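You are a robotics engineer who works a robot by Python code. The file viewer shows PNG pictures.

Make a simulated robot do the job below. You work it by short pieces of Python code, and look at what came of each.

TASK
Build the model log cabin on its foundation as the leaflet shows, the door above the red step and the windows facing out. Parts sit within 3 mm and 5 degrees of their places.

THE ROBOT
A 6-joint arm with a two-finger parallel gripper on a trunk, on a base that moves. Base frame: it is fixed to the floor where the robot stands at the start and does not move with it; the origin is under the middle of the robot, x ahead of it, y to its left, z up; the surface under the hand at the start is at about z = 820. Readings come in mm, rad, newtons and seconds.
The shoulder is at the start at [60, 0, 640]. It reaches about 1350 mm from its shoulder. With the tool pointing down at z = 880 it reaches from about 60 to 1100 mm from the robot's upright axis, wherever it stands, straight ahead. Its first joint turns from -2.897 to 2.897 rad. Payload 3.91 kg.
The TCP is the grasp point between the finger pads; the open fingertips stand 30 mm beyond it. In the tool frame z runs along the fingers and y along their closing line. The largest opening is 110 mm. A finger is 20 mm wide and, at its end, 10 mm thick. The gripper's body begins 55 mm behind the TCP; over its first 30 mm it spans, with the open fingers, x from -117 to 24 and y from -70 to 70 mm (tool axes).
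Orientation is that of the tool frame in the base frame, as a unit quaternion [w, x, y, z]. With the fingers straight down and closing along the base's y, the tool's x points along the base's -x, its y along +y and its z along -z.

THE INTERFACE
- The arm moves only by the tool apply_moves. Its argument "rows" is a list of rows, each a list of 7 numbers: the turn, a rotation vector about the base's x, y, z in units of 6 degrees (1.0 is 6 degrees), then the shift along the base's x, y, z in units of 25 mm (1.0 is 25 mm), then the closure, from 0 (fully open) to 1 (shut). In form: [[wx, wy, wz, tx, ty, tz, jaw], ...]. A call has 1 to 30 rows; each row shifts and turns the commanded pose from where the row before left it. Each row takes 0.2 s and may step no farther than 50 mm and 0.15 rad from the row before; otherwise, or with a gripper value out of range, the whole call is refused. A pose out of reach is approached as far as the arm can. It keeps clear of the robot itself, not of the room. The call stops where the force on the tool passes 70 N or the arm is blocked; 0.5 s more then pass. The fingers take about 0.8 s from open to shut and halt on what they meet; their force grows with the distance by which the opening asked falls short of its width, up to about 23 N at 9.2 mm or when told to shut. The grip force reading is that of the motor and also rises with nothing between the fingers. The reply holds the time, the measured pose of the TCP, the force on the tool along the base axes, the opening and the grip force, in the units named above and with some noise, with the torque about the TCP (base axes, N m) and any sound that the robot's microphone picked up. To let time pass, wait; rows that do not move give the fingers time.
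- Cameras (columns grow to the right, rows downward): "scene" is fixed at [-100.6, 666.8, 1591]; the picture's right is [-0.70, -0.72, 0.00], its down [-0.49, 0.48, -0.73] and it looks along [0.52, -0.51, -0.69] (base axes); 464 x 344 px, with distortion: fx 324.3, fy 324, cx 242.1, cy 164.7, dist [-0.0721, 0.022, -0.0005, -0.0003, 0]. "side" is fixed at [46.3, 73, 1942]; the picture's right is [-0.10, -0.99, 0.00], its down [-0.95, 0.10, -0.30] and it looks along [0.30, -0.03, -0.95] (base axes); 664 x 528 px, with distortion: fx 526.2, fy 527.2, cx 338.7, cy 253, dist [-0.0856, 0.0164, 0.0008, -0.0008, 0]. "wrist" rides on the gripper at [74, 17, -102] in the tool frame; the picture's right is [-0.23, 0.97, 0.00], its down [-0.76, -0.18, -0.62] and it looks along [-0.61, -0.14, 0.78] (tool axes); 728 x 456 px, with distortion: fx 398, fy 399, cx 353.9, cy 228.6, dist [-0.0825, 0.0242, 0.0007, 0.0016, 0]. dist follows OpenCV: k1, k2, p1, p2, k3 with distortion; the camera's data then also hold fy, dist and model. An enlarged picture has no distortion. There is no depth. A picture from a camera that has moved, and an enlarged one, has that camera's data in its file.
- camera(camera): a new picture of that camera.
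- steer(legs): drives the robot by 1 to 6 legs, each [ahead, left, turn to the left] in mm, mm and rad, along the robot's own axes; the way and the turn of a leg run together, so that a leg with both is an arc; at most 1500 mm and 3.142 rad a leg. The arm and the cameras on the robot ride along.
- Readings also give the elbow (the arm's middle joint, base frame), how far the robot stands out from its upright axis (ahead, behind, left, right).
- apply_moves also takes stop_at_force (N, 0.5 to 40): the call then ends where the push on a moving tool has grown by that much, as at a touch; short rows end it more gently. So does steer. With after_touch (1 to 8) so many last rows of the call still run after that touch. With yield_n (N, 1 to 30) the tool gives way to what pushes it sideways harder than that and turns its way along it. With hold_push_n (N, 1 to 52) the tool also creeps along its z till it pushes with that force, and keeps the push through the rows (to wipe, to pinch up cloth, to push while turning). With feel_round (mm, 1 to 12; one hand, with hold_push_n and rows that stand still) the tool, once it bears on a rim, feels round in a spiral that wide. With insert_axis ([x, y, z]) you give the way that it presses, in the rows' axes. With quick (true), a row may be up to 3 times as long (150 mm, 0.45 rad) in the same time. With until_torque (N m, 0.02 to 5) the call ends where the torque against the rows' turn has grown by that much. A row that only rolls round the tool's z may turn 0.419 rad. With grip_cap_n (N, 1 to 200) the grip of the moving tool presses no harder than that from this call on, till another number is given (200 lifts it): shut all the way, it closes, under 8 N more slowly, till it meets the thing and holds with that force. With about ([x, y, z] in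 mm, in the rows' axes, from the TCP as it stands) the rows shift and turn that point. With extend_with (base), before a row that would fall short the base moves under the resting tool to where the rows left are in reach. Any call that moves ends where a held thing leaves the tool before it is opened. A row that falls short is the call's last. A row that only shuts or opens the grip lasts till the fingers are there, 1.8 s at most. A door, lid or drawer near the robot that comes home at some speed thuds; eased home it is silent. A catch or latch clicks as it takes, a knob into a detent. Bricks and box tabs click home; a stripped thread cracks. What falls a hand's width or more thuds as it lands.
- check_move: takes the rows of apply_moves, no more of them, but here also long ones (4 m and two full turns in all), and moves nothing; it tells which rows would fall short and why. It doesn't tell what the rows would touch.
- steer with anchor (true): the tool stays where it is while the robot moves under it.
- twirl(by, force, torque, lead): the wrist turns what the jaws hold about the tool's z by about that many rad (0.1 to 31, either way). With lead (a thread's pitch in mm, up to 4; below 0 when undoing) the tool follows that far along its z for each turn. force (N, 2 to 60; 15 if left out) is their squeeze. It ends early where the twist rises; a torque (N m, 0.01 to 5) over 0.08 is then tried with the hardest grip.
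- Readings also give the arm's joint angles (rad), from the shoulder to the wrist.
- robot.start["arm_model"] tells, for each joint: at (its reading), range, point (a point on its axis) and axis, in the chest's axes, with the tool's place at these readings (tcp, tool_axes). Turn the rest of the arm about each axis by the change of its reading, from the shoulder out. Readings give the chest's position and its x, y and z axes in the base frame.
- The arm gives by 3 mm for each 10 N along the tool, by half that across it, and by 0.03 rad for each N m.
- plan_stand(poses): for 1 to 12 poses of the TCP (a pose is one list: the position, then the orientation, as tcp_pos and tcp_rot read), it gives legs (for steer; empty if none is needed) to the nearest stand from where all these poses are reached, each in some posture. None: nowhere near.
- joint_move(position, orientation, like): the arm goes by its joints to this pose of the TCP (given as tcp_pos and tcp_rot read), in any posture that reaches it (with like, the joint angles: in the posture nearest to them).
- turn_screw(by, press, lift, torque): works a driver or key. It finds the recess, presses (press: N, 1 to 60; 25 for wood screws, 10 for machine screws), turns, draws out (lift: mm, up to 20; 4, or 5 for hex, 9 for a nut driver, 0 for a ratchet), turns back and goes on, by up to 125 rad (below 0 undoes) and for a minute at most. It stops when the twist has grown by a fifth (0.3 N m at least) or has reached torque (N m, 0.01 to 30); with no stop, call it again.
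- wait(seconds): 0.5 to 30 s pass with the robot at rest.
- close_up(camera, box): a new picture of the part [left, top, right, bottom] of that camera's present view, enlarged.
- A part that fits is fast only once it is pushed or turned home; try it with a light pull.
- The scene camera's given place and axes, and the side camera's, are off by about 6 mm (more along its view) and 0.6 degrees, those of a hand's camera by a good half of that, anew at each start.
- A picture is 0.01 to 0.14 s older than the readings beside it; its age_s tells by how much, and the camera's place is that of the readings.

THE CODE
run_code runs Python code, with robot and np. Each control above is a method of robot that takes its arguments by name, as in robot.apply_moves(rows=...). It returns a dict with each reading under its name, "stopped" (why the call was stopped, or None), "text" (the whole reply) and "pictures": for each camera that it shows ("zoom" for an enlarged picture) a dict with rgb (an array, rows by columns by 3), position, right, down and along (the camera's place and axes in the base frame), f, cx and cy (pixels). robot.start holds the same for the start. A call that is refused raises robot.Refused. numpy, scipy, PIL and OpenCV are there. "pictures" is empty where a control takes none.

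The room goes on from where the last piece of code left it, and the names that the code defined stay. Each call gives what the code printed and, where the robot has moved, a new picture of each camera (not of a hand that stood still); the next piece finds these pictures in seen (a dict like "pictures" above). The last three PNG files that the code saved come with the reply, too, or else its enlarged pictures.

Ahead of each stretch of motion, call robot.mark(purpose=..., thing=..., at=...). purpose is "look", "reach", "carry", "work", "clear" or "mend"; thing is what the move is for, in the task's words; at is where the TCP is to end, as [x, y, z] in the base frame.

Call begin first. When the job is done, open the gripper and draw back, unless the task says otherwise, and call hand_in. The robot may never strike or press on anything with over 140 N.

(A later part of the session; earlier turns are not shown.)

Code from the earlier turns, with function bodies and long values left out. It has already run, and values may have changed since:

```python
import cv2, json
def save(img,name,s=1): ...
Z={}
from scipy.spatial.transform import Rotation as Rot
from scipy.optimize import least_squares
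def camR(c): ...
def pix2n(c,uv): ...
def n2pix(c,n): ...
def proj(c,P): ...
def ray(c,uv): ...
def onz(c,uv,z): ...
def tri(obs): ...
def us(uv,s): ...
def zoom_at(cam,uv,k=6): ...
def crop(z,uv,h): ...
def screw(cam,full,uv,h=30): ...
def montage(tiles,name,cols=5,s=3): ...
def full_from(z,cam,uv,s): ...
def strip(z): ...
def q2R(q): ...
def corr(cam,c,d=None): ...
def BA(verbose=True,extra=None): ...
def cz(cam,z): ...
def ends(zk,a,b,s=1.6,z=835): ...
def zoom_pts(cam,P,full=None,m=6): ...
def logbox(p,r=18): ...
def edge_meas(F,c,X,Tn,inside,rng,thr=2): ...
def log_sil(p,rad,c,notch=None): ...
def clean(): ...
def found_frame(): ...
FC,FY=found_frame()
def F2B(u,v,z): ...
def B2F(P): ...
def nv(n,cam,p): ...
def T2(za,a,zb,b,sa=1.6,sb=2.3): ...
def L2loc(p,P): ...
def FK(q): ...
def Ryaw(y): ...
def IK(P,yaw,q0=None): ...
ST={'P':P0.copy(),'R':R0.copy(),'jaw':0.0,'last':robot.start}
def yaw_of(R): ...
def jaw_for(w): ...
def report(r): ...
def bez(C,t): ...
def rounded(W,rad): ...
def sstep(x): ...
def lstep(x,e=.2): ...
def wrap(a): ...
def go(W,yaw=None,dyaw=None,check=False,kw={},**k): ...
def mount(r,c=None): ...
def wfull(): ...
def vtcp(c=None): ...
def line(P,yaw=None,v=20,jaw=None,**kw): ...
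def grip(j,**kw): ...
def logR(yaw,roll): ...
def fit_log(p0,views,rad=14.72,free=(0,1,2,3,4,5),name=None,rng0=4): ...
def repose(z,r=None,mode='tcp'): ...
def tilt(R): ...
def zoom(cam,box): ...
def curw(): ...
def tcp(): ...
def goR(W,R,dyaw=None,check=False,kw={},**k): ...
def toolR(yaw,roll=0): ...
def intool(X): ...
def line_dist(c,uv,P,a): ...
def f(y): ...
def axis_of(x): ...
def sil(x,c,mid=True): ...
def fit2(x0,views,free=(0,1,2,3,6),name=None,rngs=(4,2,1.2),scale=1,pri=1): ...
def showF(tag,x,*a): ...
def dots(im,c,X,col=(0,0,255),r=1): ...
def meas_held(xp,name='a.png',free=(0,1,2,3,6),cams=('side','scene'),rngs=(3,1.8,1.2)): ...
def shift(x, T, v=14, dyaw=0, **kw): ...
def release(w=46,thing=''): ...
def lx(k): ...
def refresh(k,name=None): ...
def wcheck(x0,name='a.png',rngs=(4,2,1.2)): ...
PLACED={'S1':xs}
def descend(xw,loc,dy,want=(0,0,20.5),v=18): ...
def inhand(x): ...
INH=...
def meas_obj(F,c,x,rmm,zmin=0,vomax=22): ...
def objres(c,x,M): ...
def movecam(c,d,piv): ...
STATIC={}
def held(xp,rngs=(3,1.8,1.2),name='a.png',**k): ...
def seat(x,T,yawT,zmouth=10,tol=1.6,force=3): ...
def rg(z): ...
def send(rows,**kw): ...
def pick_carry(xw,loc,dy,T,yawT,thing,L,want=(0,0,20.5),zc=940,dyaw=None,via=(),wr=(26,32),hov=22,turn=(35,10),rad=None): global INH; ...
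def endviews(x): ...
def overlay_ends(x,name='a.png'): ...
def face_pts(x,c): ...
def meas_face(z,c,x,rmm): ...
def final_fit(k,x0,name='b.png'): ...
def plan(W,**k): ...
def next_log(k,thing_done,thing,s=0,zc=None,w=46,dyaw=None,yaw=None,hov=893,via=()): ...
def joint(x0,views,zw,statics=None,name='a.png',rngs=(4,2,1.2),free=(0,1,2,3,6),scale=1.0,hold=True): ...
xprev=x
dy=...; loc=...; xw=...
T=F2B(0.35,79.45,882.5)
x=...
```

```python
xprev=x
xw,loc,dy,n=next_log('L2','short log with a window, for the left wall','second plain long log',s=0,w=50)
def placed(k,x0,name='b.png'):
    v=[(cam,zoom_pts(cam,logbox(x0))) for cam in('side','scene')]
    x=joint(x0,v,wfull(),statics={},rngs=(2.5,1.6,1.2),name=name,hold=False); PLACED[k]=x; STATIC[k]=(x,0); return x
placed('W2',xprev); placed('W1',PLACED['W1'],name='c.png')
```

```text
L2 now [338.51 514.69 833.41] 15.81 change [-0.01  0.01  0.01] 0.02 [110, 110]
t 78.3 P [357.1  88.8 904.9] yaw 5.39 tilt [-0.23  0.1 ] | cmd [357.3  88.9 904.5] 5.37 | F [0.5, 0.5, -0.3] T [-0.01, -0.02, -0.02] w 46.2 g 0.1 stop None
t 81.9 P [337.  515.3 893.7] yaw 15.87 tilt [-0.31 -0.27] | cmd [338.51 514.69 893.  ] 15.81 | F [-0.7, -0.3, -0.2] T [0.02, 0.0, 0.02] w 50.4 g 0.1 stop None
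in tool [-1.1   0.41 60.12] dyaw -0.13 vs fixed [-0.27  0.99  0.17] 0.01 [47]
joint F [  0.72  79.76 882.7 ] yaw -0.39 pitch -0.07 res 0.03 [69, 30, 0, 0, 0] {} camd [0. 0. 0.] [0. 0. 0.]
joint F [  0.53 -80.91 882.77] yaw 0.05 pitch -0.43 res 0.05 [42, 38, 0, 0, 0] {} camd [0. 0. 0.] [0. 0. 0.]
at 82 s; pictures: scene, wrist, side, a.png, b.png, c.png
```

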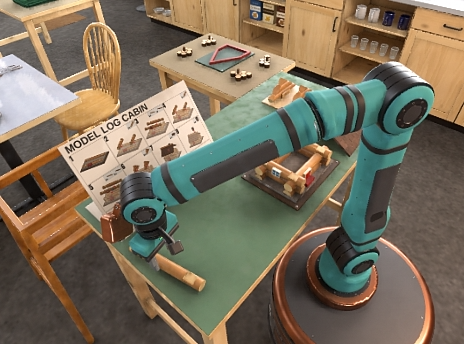

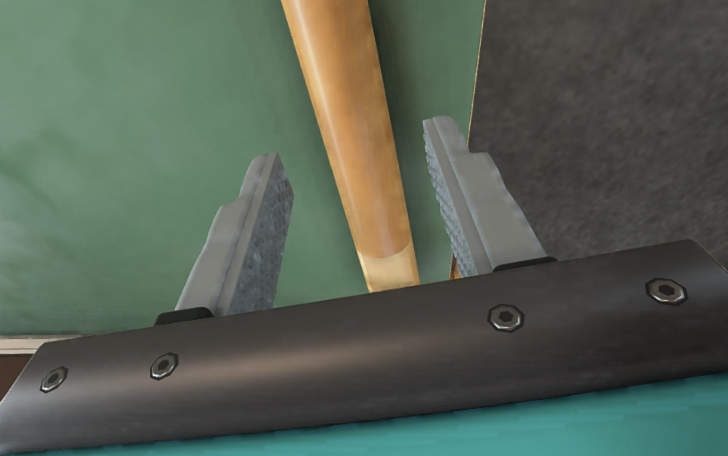

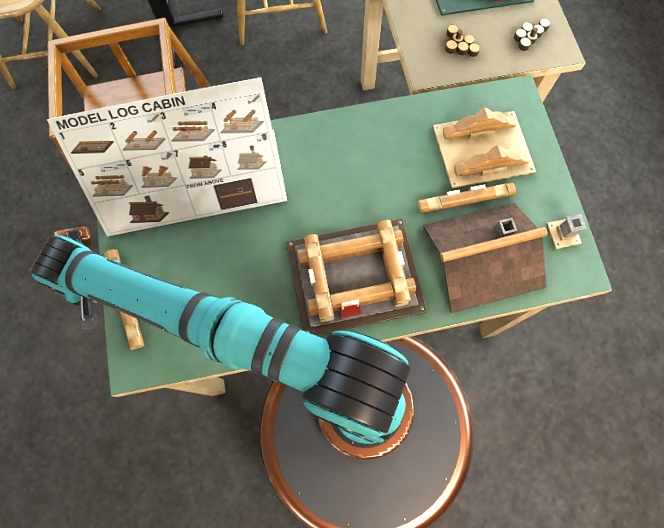

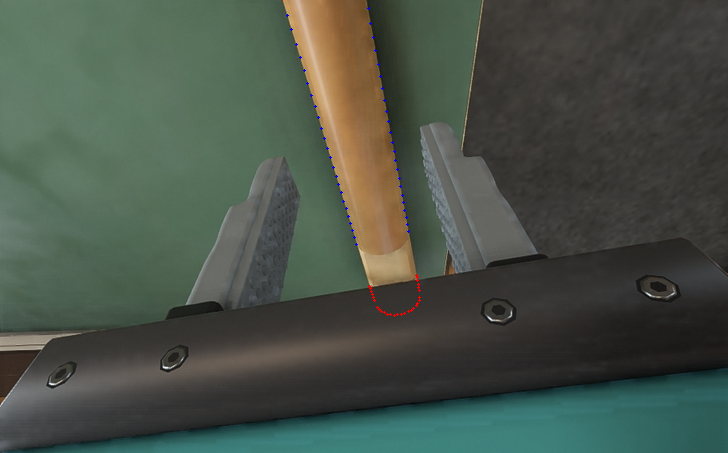

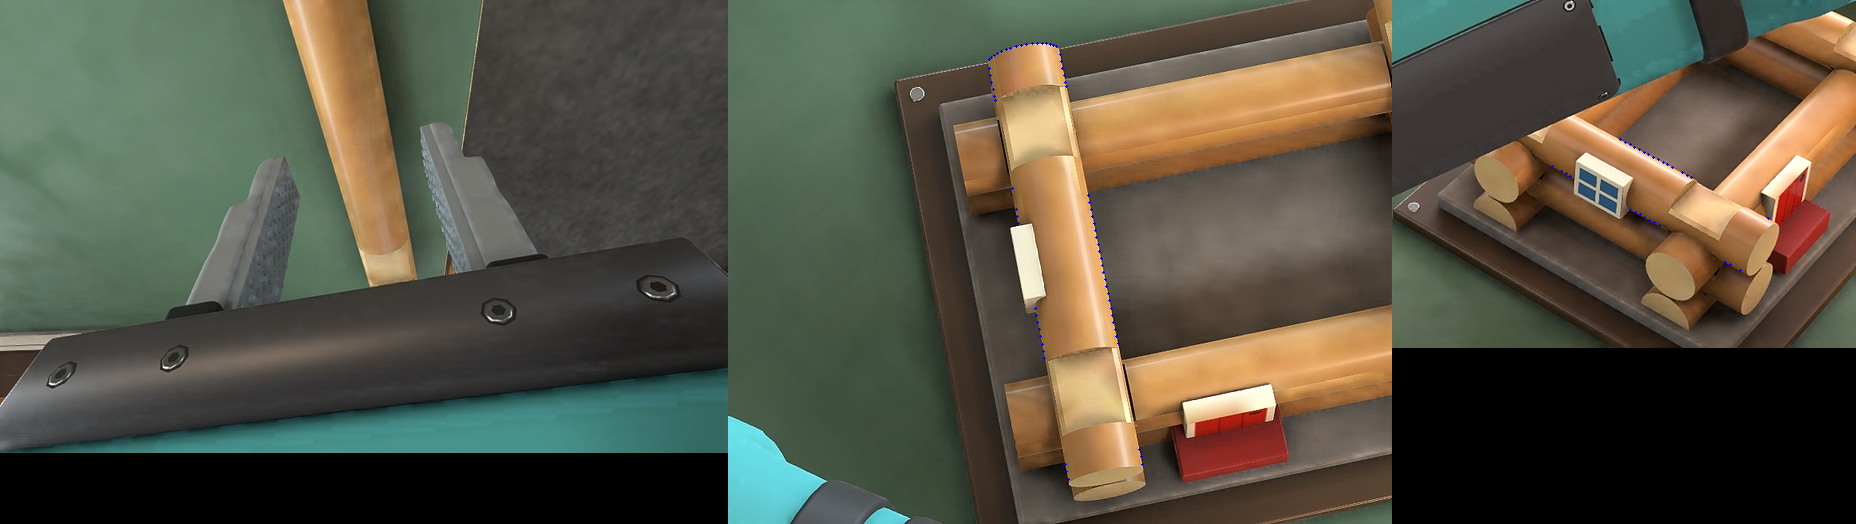

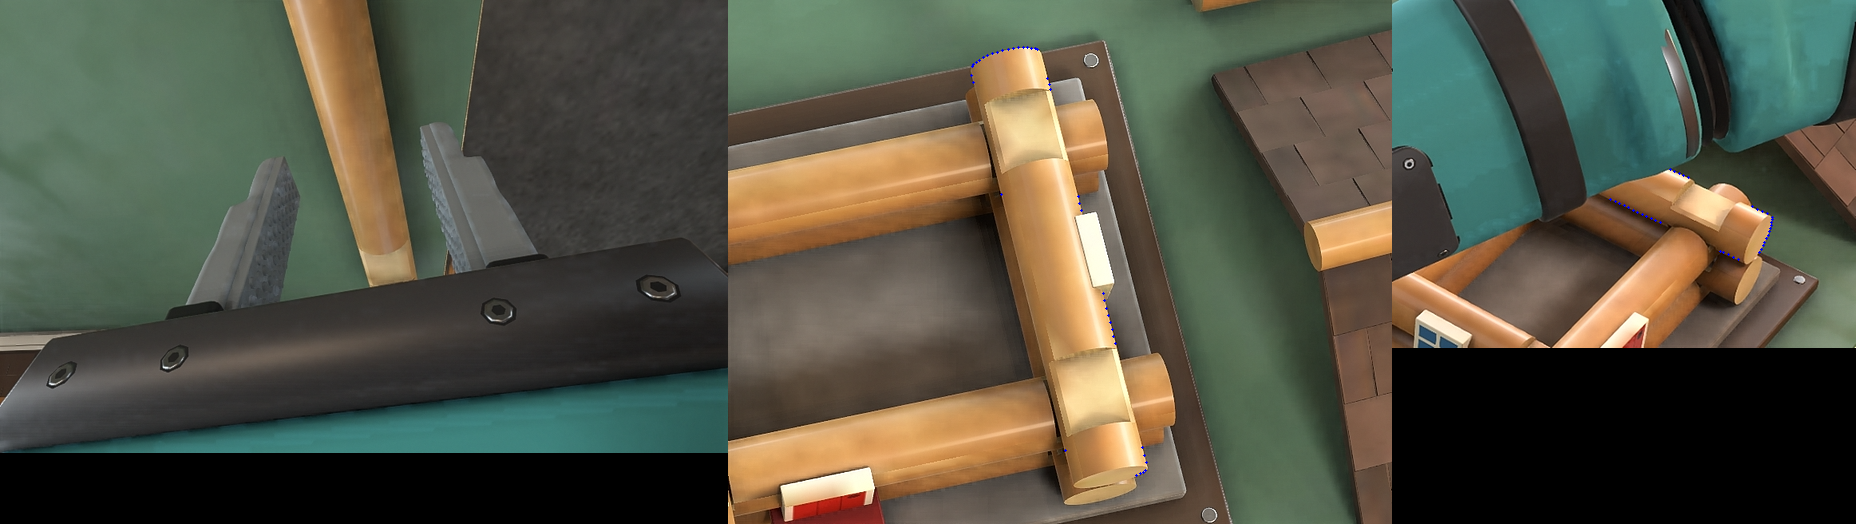

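```python
T=F2B(55.45,-0.55,897.4)
x=pick_carry(xw,loc,dy,T,FY+np.pi/2,'second plain long log',226,want=(0,0,20.5),zc=972,rad=[(85,120),(80,22)])
if x is not None and np.linalg.norm((x[:3]-T)[:2])<5:
    x,ok=seat(x,T,FY+np.pi/2); print(ok)
```

```text
t 83.7 P [340.4 517.5 854.4] yaw 15.87 tilt [-0.31 -0.27] | cmd [339.46 515.38 853.38] 15.67 | F [0.6, 1.0, 0.5] T [0.0, 0.0, 0.02] w 50.4 g 0.2 stop None
in tool [ 2.65 -0.55 20.97] dyaw -0.11 vs fixed [-0.13  0.47 -0.16] 0.02 [45]
t 84.4 P [340.6 517.6 854.1] yaw 15.99 tilt [-0.42 -0.29] | cmd [339.46 515.38 853.38] 15.67 | F [0.2, -0.4, 0.4] T [0.05, -0.11, 0.0] w 28.6 g 22.7 stop None
t 89.1 P [392.8  16.  940.4] yaw 95.68 tilt [ 0.17 -0.15] | cmd [393.37  14.56 940.37] 95.81 | F [-0.7, 0.0, -0.5] T [0.02, -0.04, -0.02] w 28.6 g 23.0 stop None
joint F [ 56.56   0.66 920.12] yaw 89.88 pitch -0.19 res 0.09 [20, 27, 27, 0, 32] {'sill_f': 0, 'sill_b': 2, 'S1': 33, 'L1': 15, 'D1': 21, 'W2': 32} camd [ 1.44 -0.18  0.89] [0.01 0.2  0.14]
t 90.0 P [392.1  14.7 928. ] yaw 95.68 tilt [ 0.17 -0.15] | cmd [392.39  13.24 927.65] 95.92 | F [-0.2, -0.1, -0.1] T [0.03, -0.01, -0.02] w 28.6 g 23.0 stop None
joint F [ 55.2   -1.14 908.  ] yaw 89.90 pitch -0.20 res 0.10 [17, 21, 35, 0, 32] {'sill_f': 0, 'sill_b': 4, 'S1': 38, 'L1': 24, 'D1': 21, 'W2': 23} camd [ 0.94 -0.69  1.35] [-0.05  0.1   0.15]
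t 91.6 P [391.5  15.2 917.9] yaw 95.68 tilt [ 0.17 -0.15] | cmd [391.5  15.2 917.9] 95.68 | F [-0.5, 0.7, 0.4] T [0.05, 0.0, 0.04] w 28.6 g 23.2 stop stopped in row 5: the force on the tool changed by as much as was asked; the commanded pose now lies on the row's line, as far along as the tool got
joint F [ 54.95  -0.22 897.4 ] yaw 89.91 pitch -0.12 res 0.09 [7, 26, 35, 0, 32] {'sill_f': 0, 'sill_b': 2, 'S1': 33, 'L1': 22, 'D1': 23, 'W2': 23} camd [ 1.3  -0.69  0.63] [0.07 0.08 0.09]
True
at 92 s; pictures: scene, wrist, side, b.png, a.png
```

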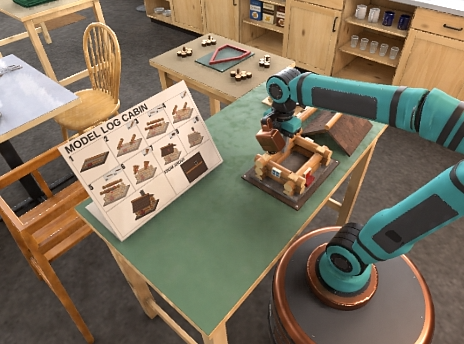

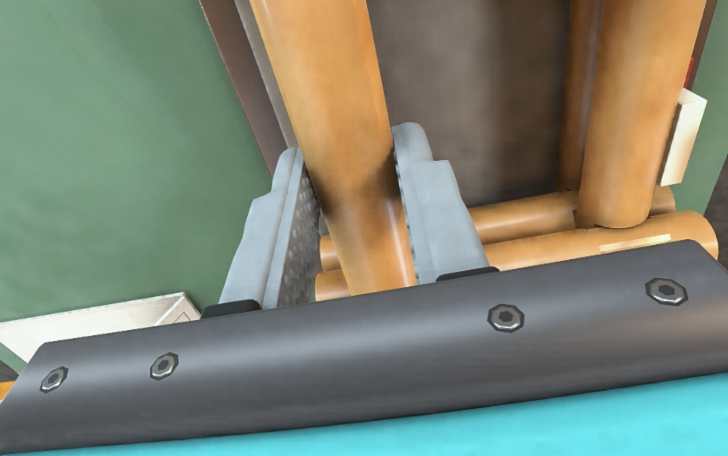

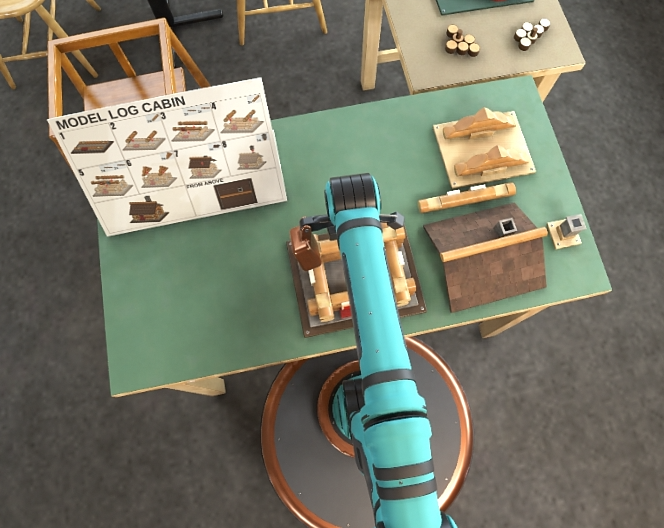

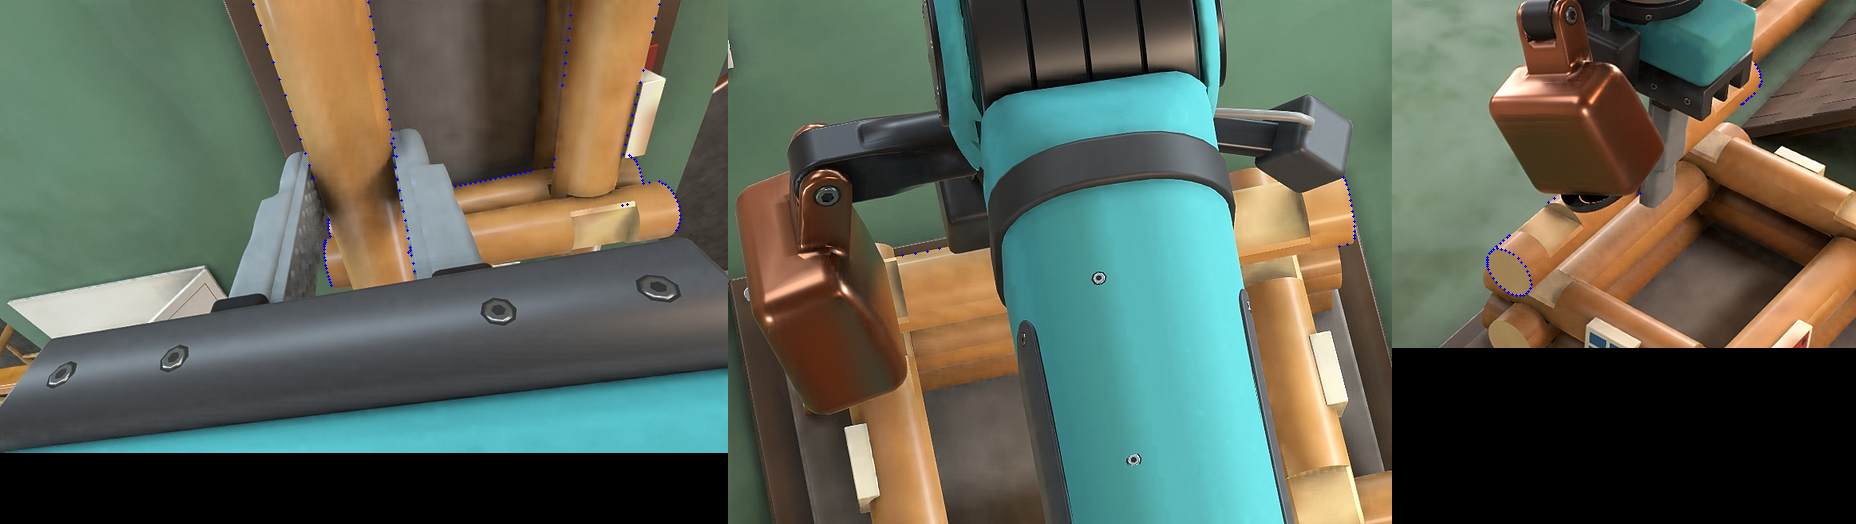

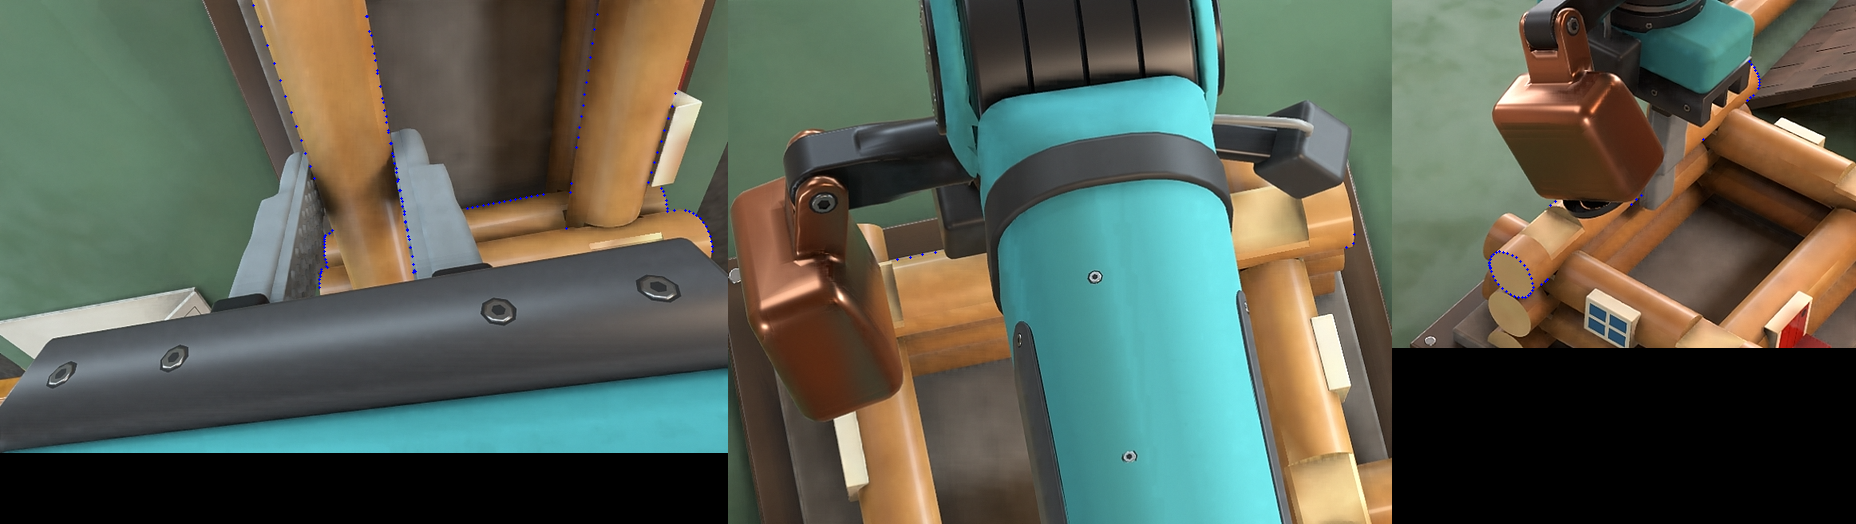

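```python
xprev=x
xw,loc,dy,n=next_log('D2','second plain long log','long log with the top of the door and a window',s=2.2,w=42)
placed('L2',xprev)
zq=zoom('wrist',[220,20,480,190]); im=zq['rgb'].copy(); c=cz('wrist',zq); Rl=logR(xw[3],0)
dots(im,c,[xw[:3]+Rl@[s,t,11.5] for s in(-47,-10.5,15,45) for t in(-18.5,-10)],r=2); save(im,'c.png',1.4)
```

```text
D2 now [ 492.94 -267.79  835.29] 95.79 change [-0.26  0.26  0.57] 0.06 [95, 42]
t 92.2 P [391.3  15.2 918.1] yaw 96.24 tilt [0.16 0.01] | cmd [391.5  15.2 917.9] 95.99 | F [-0.5, 0.0, 0.0] T [0.0, 0.01, 0.01] w 46.5 g 0.0 stop None
t 95.0 P [ 492.5 -265.2  894. ] yaw 95.75 tilt [0.08 0.08] | cmd [ 492.71 -265.6   893.  ] 95.79 | F [-0.4, 0.2, 0.0] T [0.0, -0.06, 0.0] w 42.6 g 0.1 stop None
in tool [ 2.71 -0.2  59.39] dyaw -0.13 vs fixed [-0.05 -0.01 -0.68] 0.01 [32]
joint F [ 55.75  -0.43 897.05] yaw 89.93 pitch -0.10 res 0.04 [62, 44, 0, 0, 32] {} camd [0. 0. 0.] [0. 0. 0.]
at 95 s; pictures: scene, wrist, side, a.png, b.png, c.png
```

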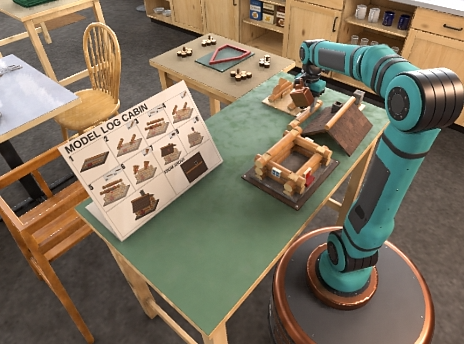

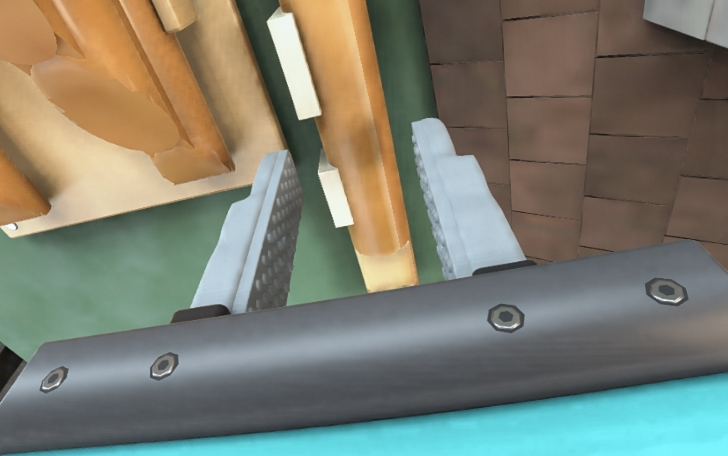

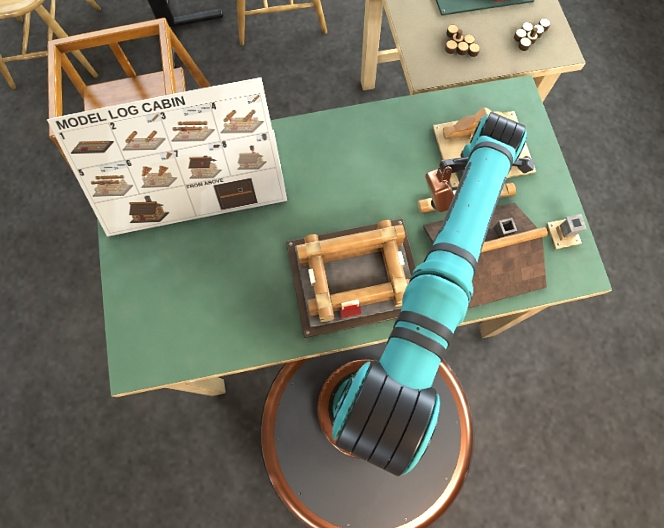

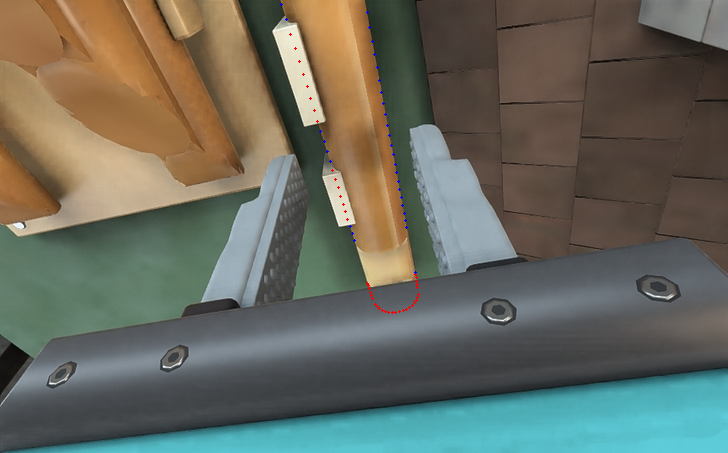

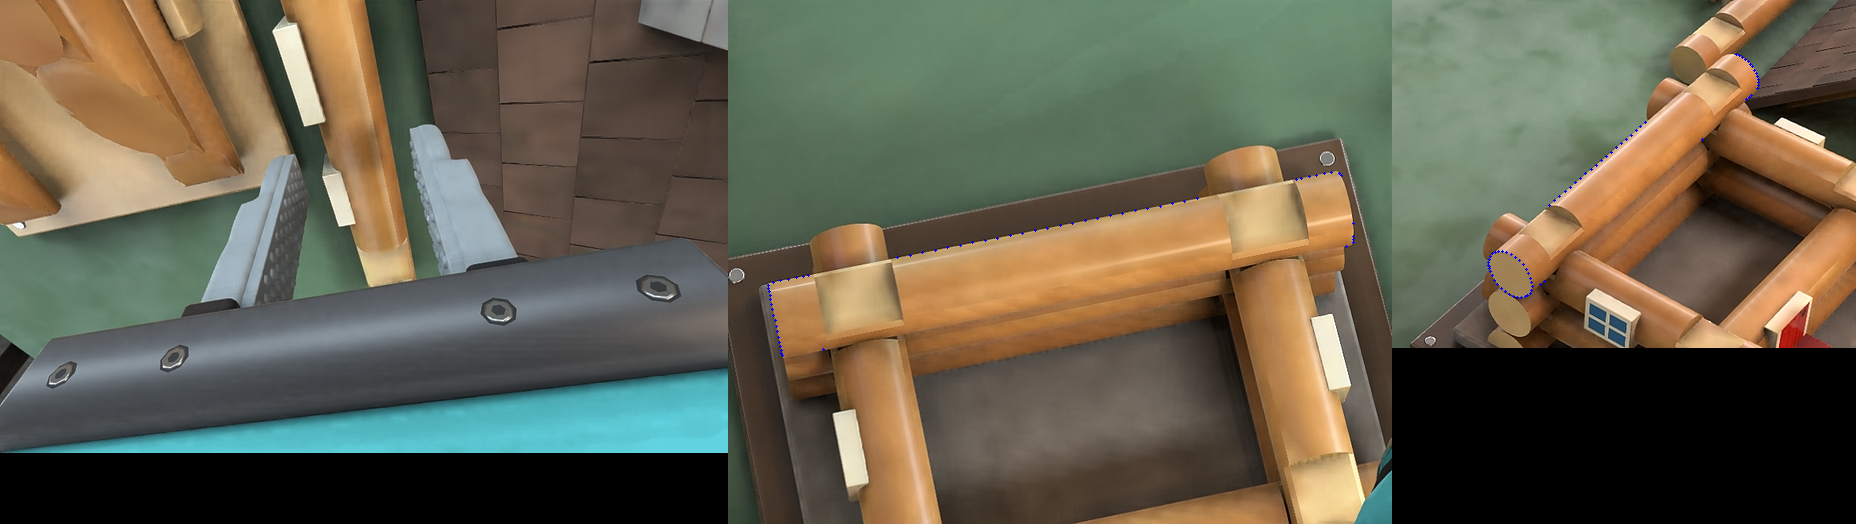

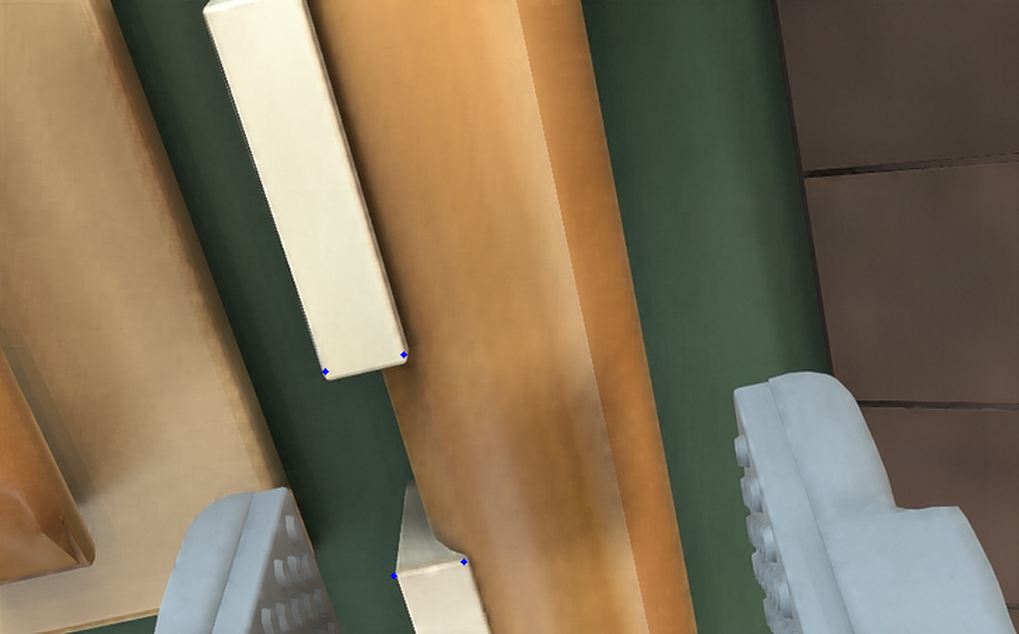

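```python
T=F2B(-54.5,-0.4,897.6)
x=pick_carry(xw,loc,dy,T,FY-np.pi/2,'long log with the top of the door and a window',226,want=(2.4,0,21),zc=990,dyaw=-np.pi,turn=(95,25),rad=[(40,60),(70,35)])
```

```text
t 96.4 P [ 493.7 -266.6  854.4] yaw 95.75 tilt [0.08 0.08] | cmd [ 492.95 -265.89  854.61] 95.66 | F [0.0, 0.2, -0.6] T [-0.02, -0.02, 0.02] w 42.6 g 0.0 stop None
in tool [ 1.14  1.6  19.92] dyaw -0.10 vs fixed [-0.69 -0.07 -0.13] 0.03 [29]
t 96.9 P [ 493.7 -266.3  854.4] yaw 95.75 tilt [0.08 0.08] | cmd [ 492.95 -265.89  854.61] 95.66 | F [0.1, 0.7, 0.6] T [0.08, 0.0, 0.03] w 28.3 g 22.9 stop None
t 103.5 P [282.7   1.  938.9] yaw -84.16 tilt [0.08 0.09] | cmd [284.35  -0.18 939.52] -84.19 | F [-0.6, 0.5, -0.6] T [0.01, -0.01, 0.0] w 28.3 g 23.1 stop None
joint F [-54.59   0.07 919.48] yaw -89.92 pitch -0.08 res 0.10 [47, 19, 25, 0, 32] {'sill_f': 3, 'sill_b': 0, 'S2': 19, 'L1': 3, 'D1': 19, 'W1': 33, 'L2': 15} camd [ 1.52 -0.63 -0.03] [-0.33  0.11  0.14]
at 103 s; pictures: scene, wrist, side, a.png, b.png
```

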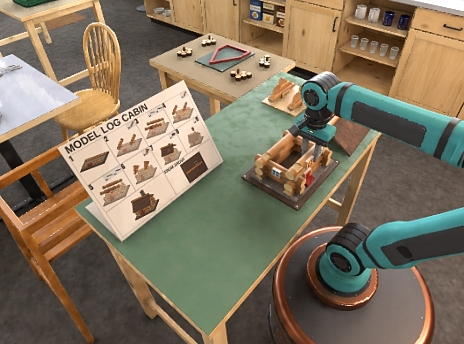

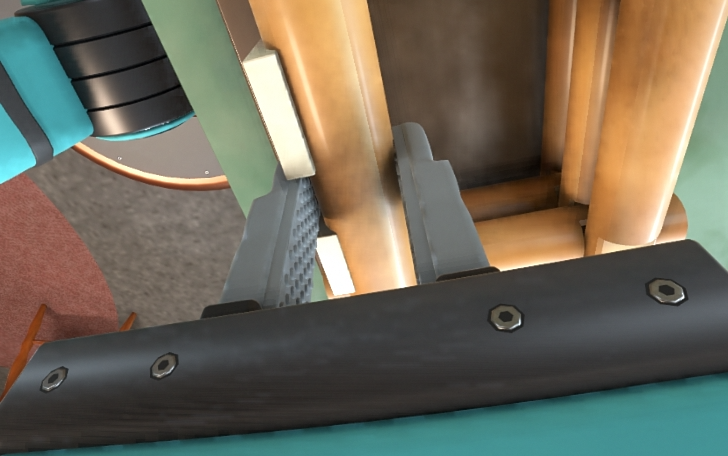

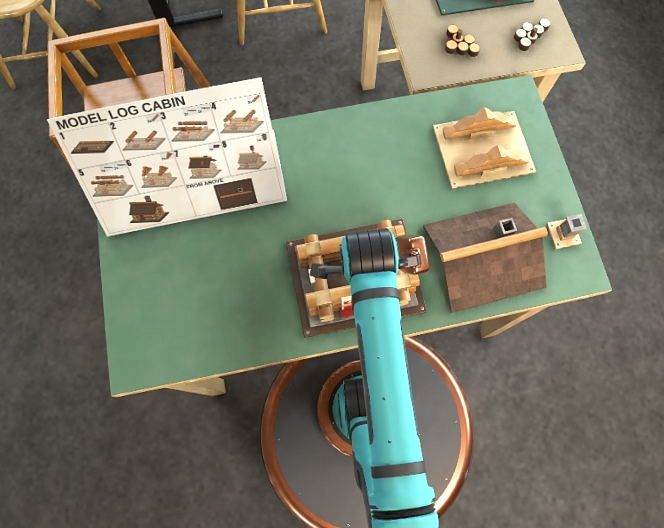

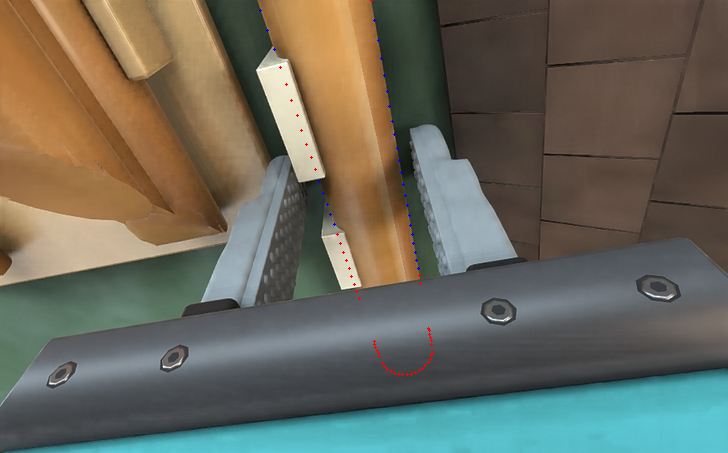

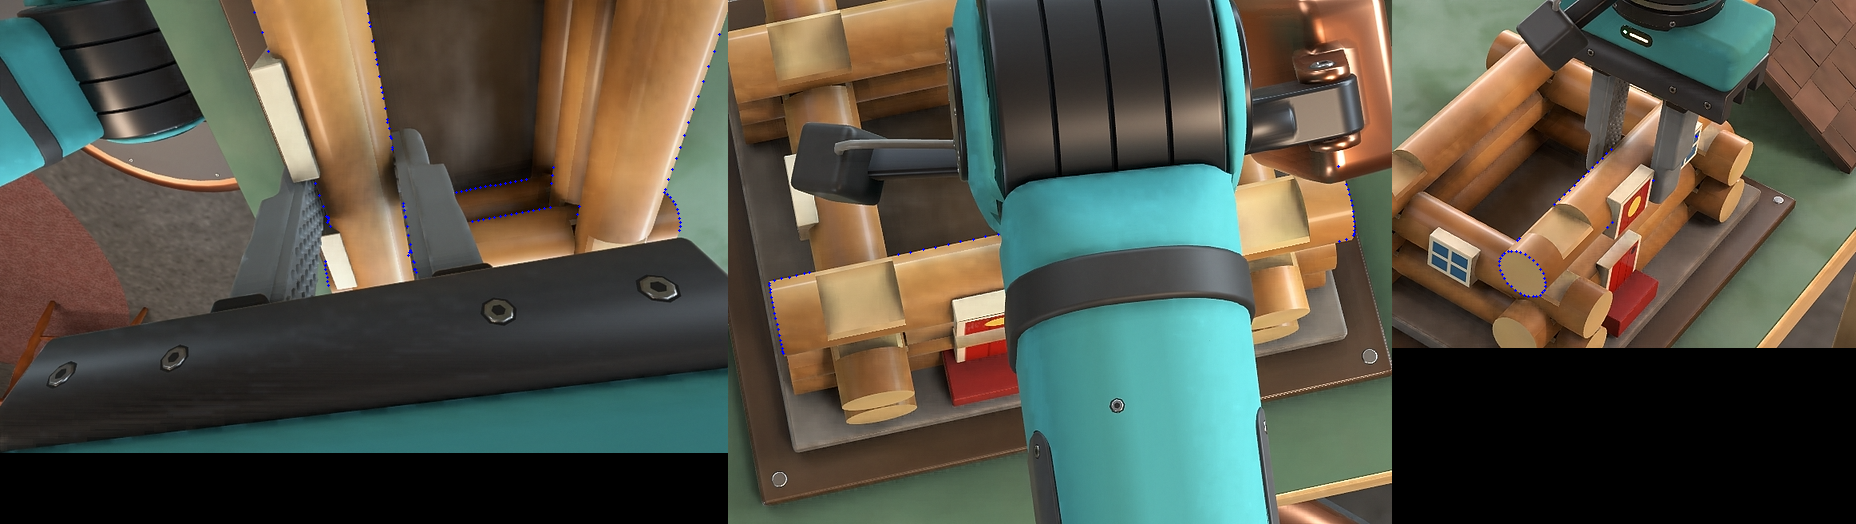

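```python
x,ok=seat(x,T,FY-np.pi/2); print(ok)
xprev=x
Z['g_side']=zoom('side',[430,95,545,186]); save(Z['g_side']['rgb'],'b.png',1.6)
Z['g_scene']=zoom('scene',[255,72,332,129]); save(Z['g_scene']['rgb'],'c.png',2.3)
```

```text
t 104.4 P [284.3   0.1 928.1] yaw -84.32 tilt [0.08 0.08] | cmd [284.48  -0.64 927.64] -84.28 | F [-1.0, -0.5, -0.7] T [0.01, 0.01, -0.01] w 28.3 g 23.2 stop None
joint F [-53.24   0.27 908.57] yaw -90.12 pitch -0.15 res 0.08 [46, 19, 24, 0, 32] {'sill_f': 2, 'sill_b': 0, 'S2': 14, 'L1': 3, 'D1': 10, 'W1': 28, 'L2': 12} camd [ 1.27  0.5  -0.24] [-0.28  0.13  0.06]
t 106.1 P [283.9  -0.5 917.1] yaw -84.49 tilt [-0.09  0.24] | cmd [283.9  -0.5 917.1] -84.49 | F [-1.7, -0.1, -1.2] T [0.0, -0.05, 0.03] w 28.3 g 23.5 stop stopped in row 5: the force on the tool changed by as much as was asked; the commanded pose now lies on the row's line, as far along as the tool got
joint F [-54.83  -1.13 897.77] yaw -90.18 pitch 0.09 res 0.07 [47, 24, 24, 0, 32] {'sill_f': 1, 'sill_b': 0, 'S2': 16, 'L1': 2, 'D1': 13, 'W1': 28, 'L2': 12} camd [ 0.26 -0.37  0.08] [-0.31 -0.02  0.18]
True
at 106 s; pictures: scene, wrist, side, a.png, b.png, c.png
```

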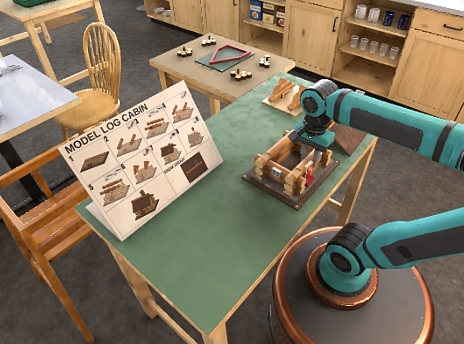

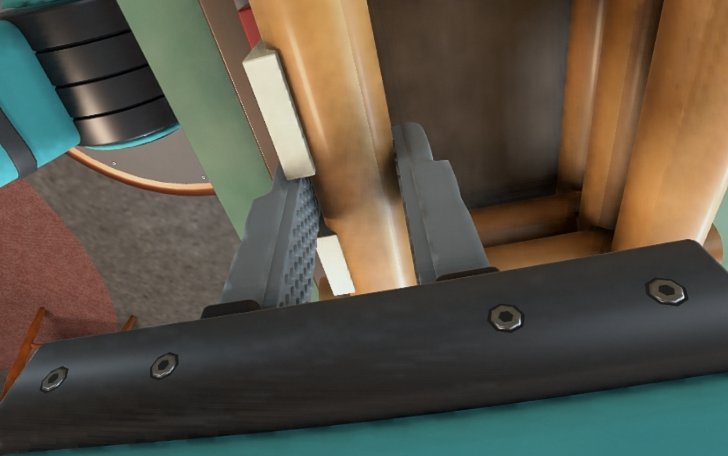

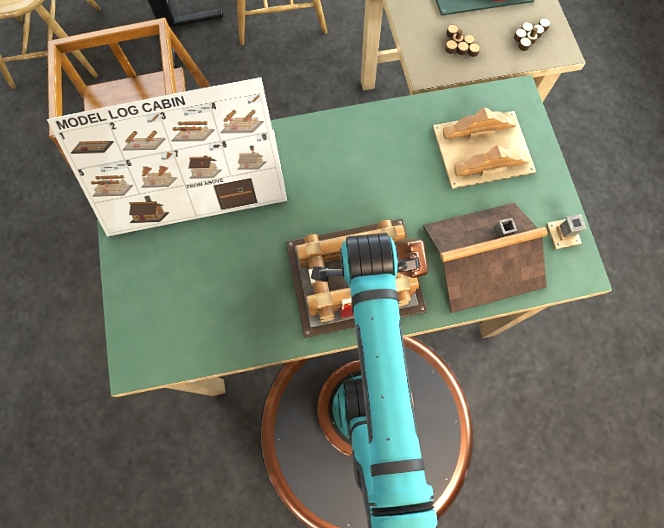

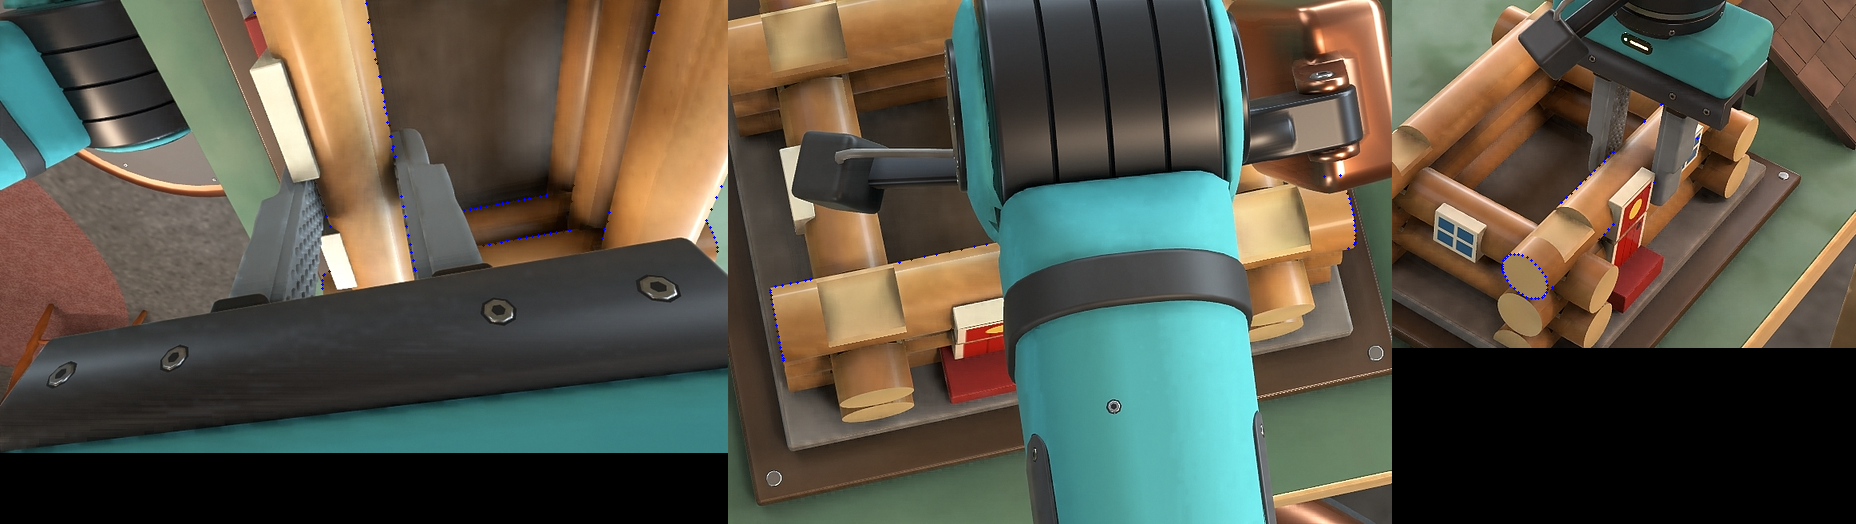

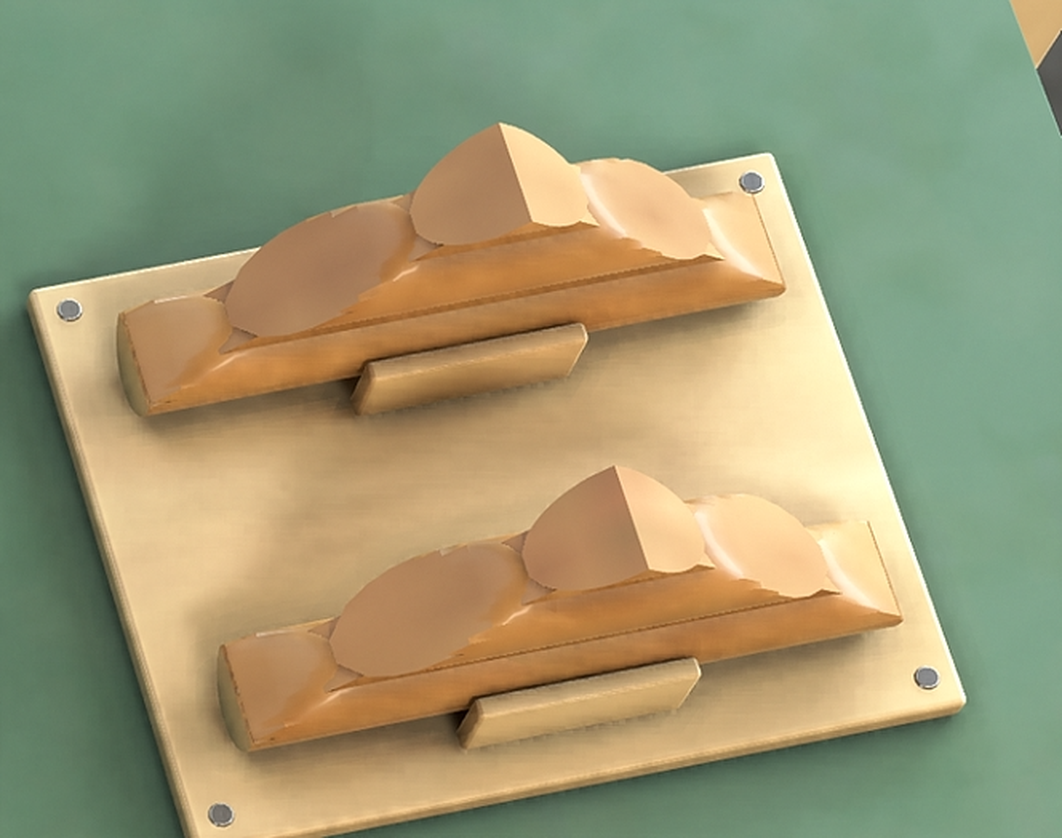

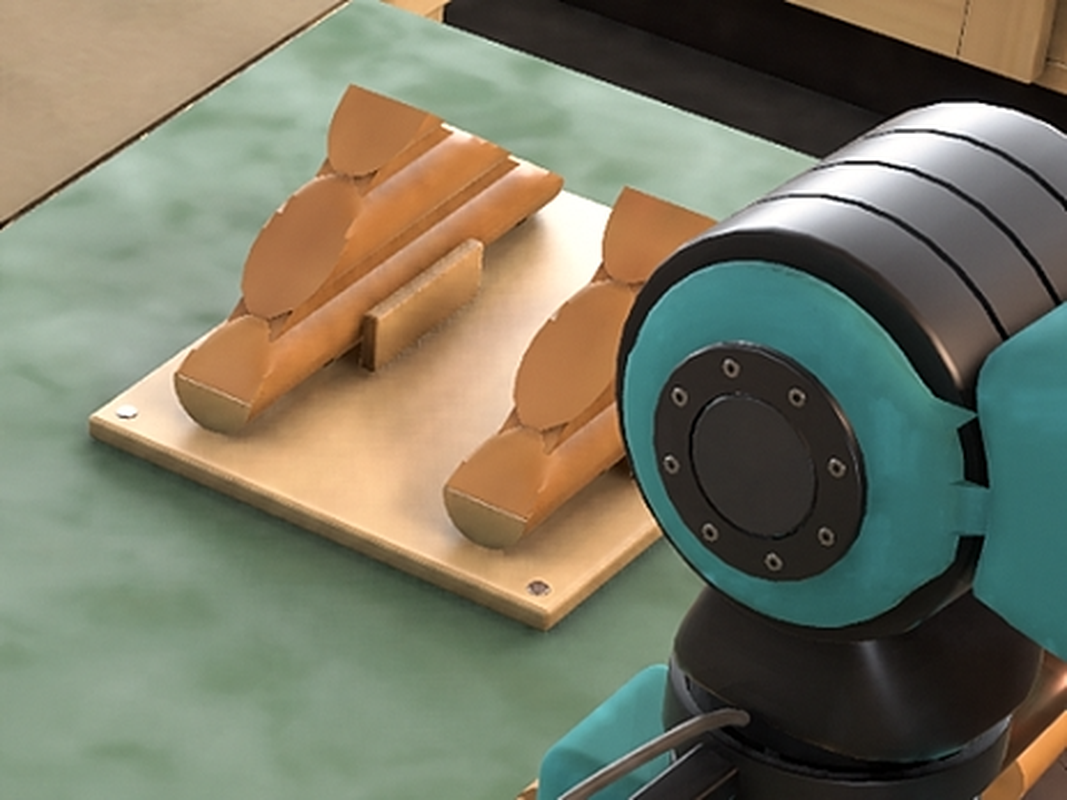

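```python
GP={}
for nm,(a,b) in {'far peak b':((500,122),(351,84)),'far peak f':((531,222),(442,119)),'far Lb':((120,315),(174,372)),'far Lf':((149,413),(252,408)),'far Rf':((785,290),(563,181)),'near peak b':((615,464),(626,186)),'near Lb':((221,646),(444,485)),'near Lf':((252,749),(530,520)),'rack far':((371,362),(369,314))}.items():
    P,e=T2('g_side',a,'g_scene',b); GP[nm]=P; print(nm,P,e,B2F(P)[0])
c=cz('side',Z['g_side'])
for nm,a,z in (('far Rb',(752,193),GP['far Lf'][2]),('near peak f',(647,571),GP['near peak b'][2]),('near Rb',(869,521),GP['near Lf'][2]),('near Rf',(902,622),GP['near Lf'][2])):
    P=onz(c,us(a,1.6),z)[0]; GP[nm]=P; print(nm,P,B2F(P)[0])
```

```text
far peak b [ 683.99 -330.23  902.66] [0.19, 0.19] [ 309.7  -370.32  902.66]
far peak f [ 652.15 -332.99  902.99] [2.27, 2.27] [ 277.75 -369.85  902.99]
far Lb [ 673.78 -241.94  842.71] [0.22, 0.22] [ 308.48 -281.44  842.71]
far Lf [ 644.57 -245.12  841.49] [0.1, 0.1] [ 279.1  -281.66  841.49]
far Rf [ 663.42 -420.04  840.78] [0.05, 0.05] [ 280.16 -457.59  840.78]
near peak b [ 584.31 -340.    903.35] [0.26, 0.26] [ 209.55 -369.96  903.35]
near Lb [ 574.51 -251.95  843.12] [0.07, 0.07] [ 208.71 -281.36  843.12]
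near Lf [ 544.25 -254.72  843.79] [0.07, 0.07] [ 178.32 -281.06  843.79]
rack far [ 649.64 -304.47  846.97] [0.62, 0.62] [ 278.13 -341.21  846.97]
far Rb [ 693.07 -417.    841.49] [ 309.96 -457.56  841.49]
near peak f [ 554.64 -341.99  903.35] [ 179.83 -368.93  903.35]
near Rb [ 592.03 -426.37  843.79] [ 208.49 -456.66  843.79]
near Rf [ 562.35 -428.69  843.79] [ 178.73 -455.97  843.79]
at 106 s; pictures: none, as the robot has not moved
```

```python
GAB={'near':np.r_[F2B(193.8,-369.2,841.5),FY-np.pi/2,176,14.72,0],'far':np.r_[F2B(294.4,-369.7,841.3),FY-np.pi/2,176,14.72,0]}
release(46,'long log with the top of the door and a window')
g=GAB['near']
robot.mark(purpose='reach',thing='first gable',at=[g[0],g[1],892])
up=np.r_[ST['P'][:2],990]
goR([up,np.r_[g[:2],990],np.r_[g[:2],938]],toolR(g[3]),jaw=jaw_for(48),jw=(40,0),rad=[(40,80),(90,35)],turn=(35,20))
placed('D2',xprev)
def gab_pts(g):
    R=logR(g[3],0); return np.array([g[:3]+R@p for p in [(0,-14.7,61.8),(0,14.7,61.8),(88,-14.7,.8),(88,14.7,.8),(-88,-14.7,.8),(-88,14.7,.8)]])
zq=zoom('wrist',[200,40,520,290]); im=zq['rgb'].copy(); dots(im,cz('wrist',zq),gab_pts(g),r=2); save(im,'c.png',1.5)
```

```text
t 106.7 P [283.9  -0.5 916.6] yaw -84.25 tilt [-0.17  0.15] | cmd [283.9  -0.5 917.1] -84.19 | F [-0.6, 0.1, 0.2] T [-0.02, 0.02, -0.03] w 46.6 g 0.2 stop None
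t 110.8 P [ 569.  -340.   935.4] yaw -84.25 tilt [-0.25  0.07] | cmd [ 568.57 -340.84  938.  ] -84.19 | F [0.2, -0.1, 1.0] T [0.01, 0.03, -0.02] w 48.4 g 0.0 stop None
joint F [-54.82  -1.09 897.64] yaw -90.21 pitch 0.07 res 0.05 [74, 59, 0, 0, 32] {} camd [0. 0. 0.] [0. 0. 0.]
at 111 s; pictures: scene, wrist, side, b.png, c.png
```

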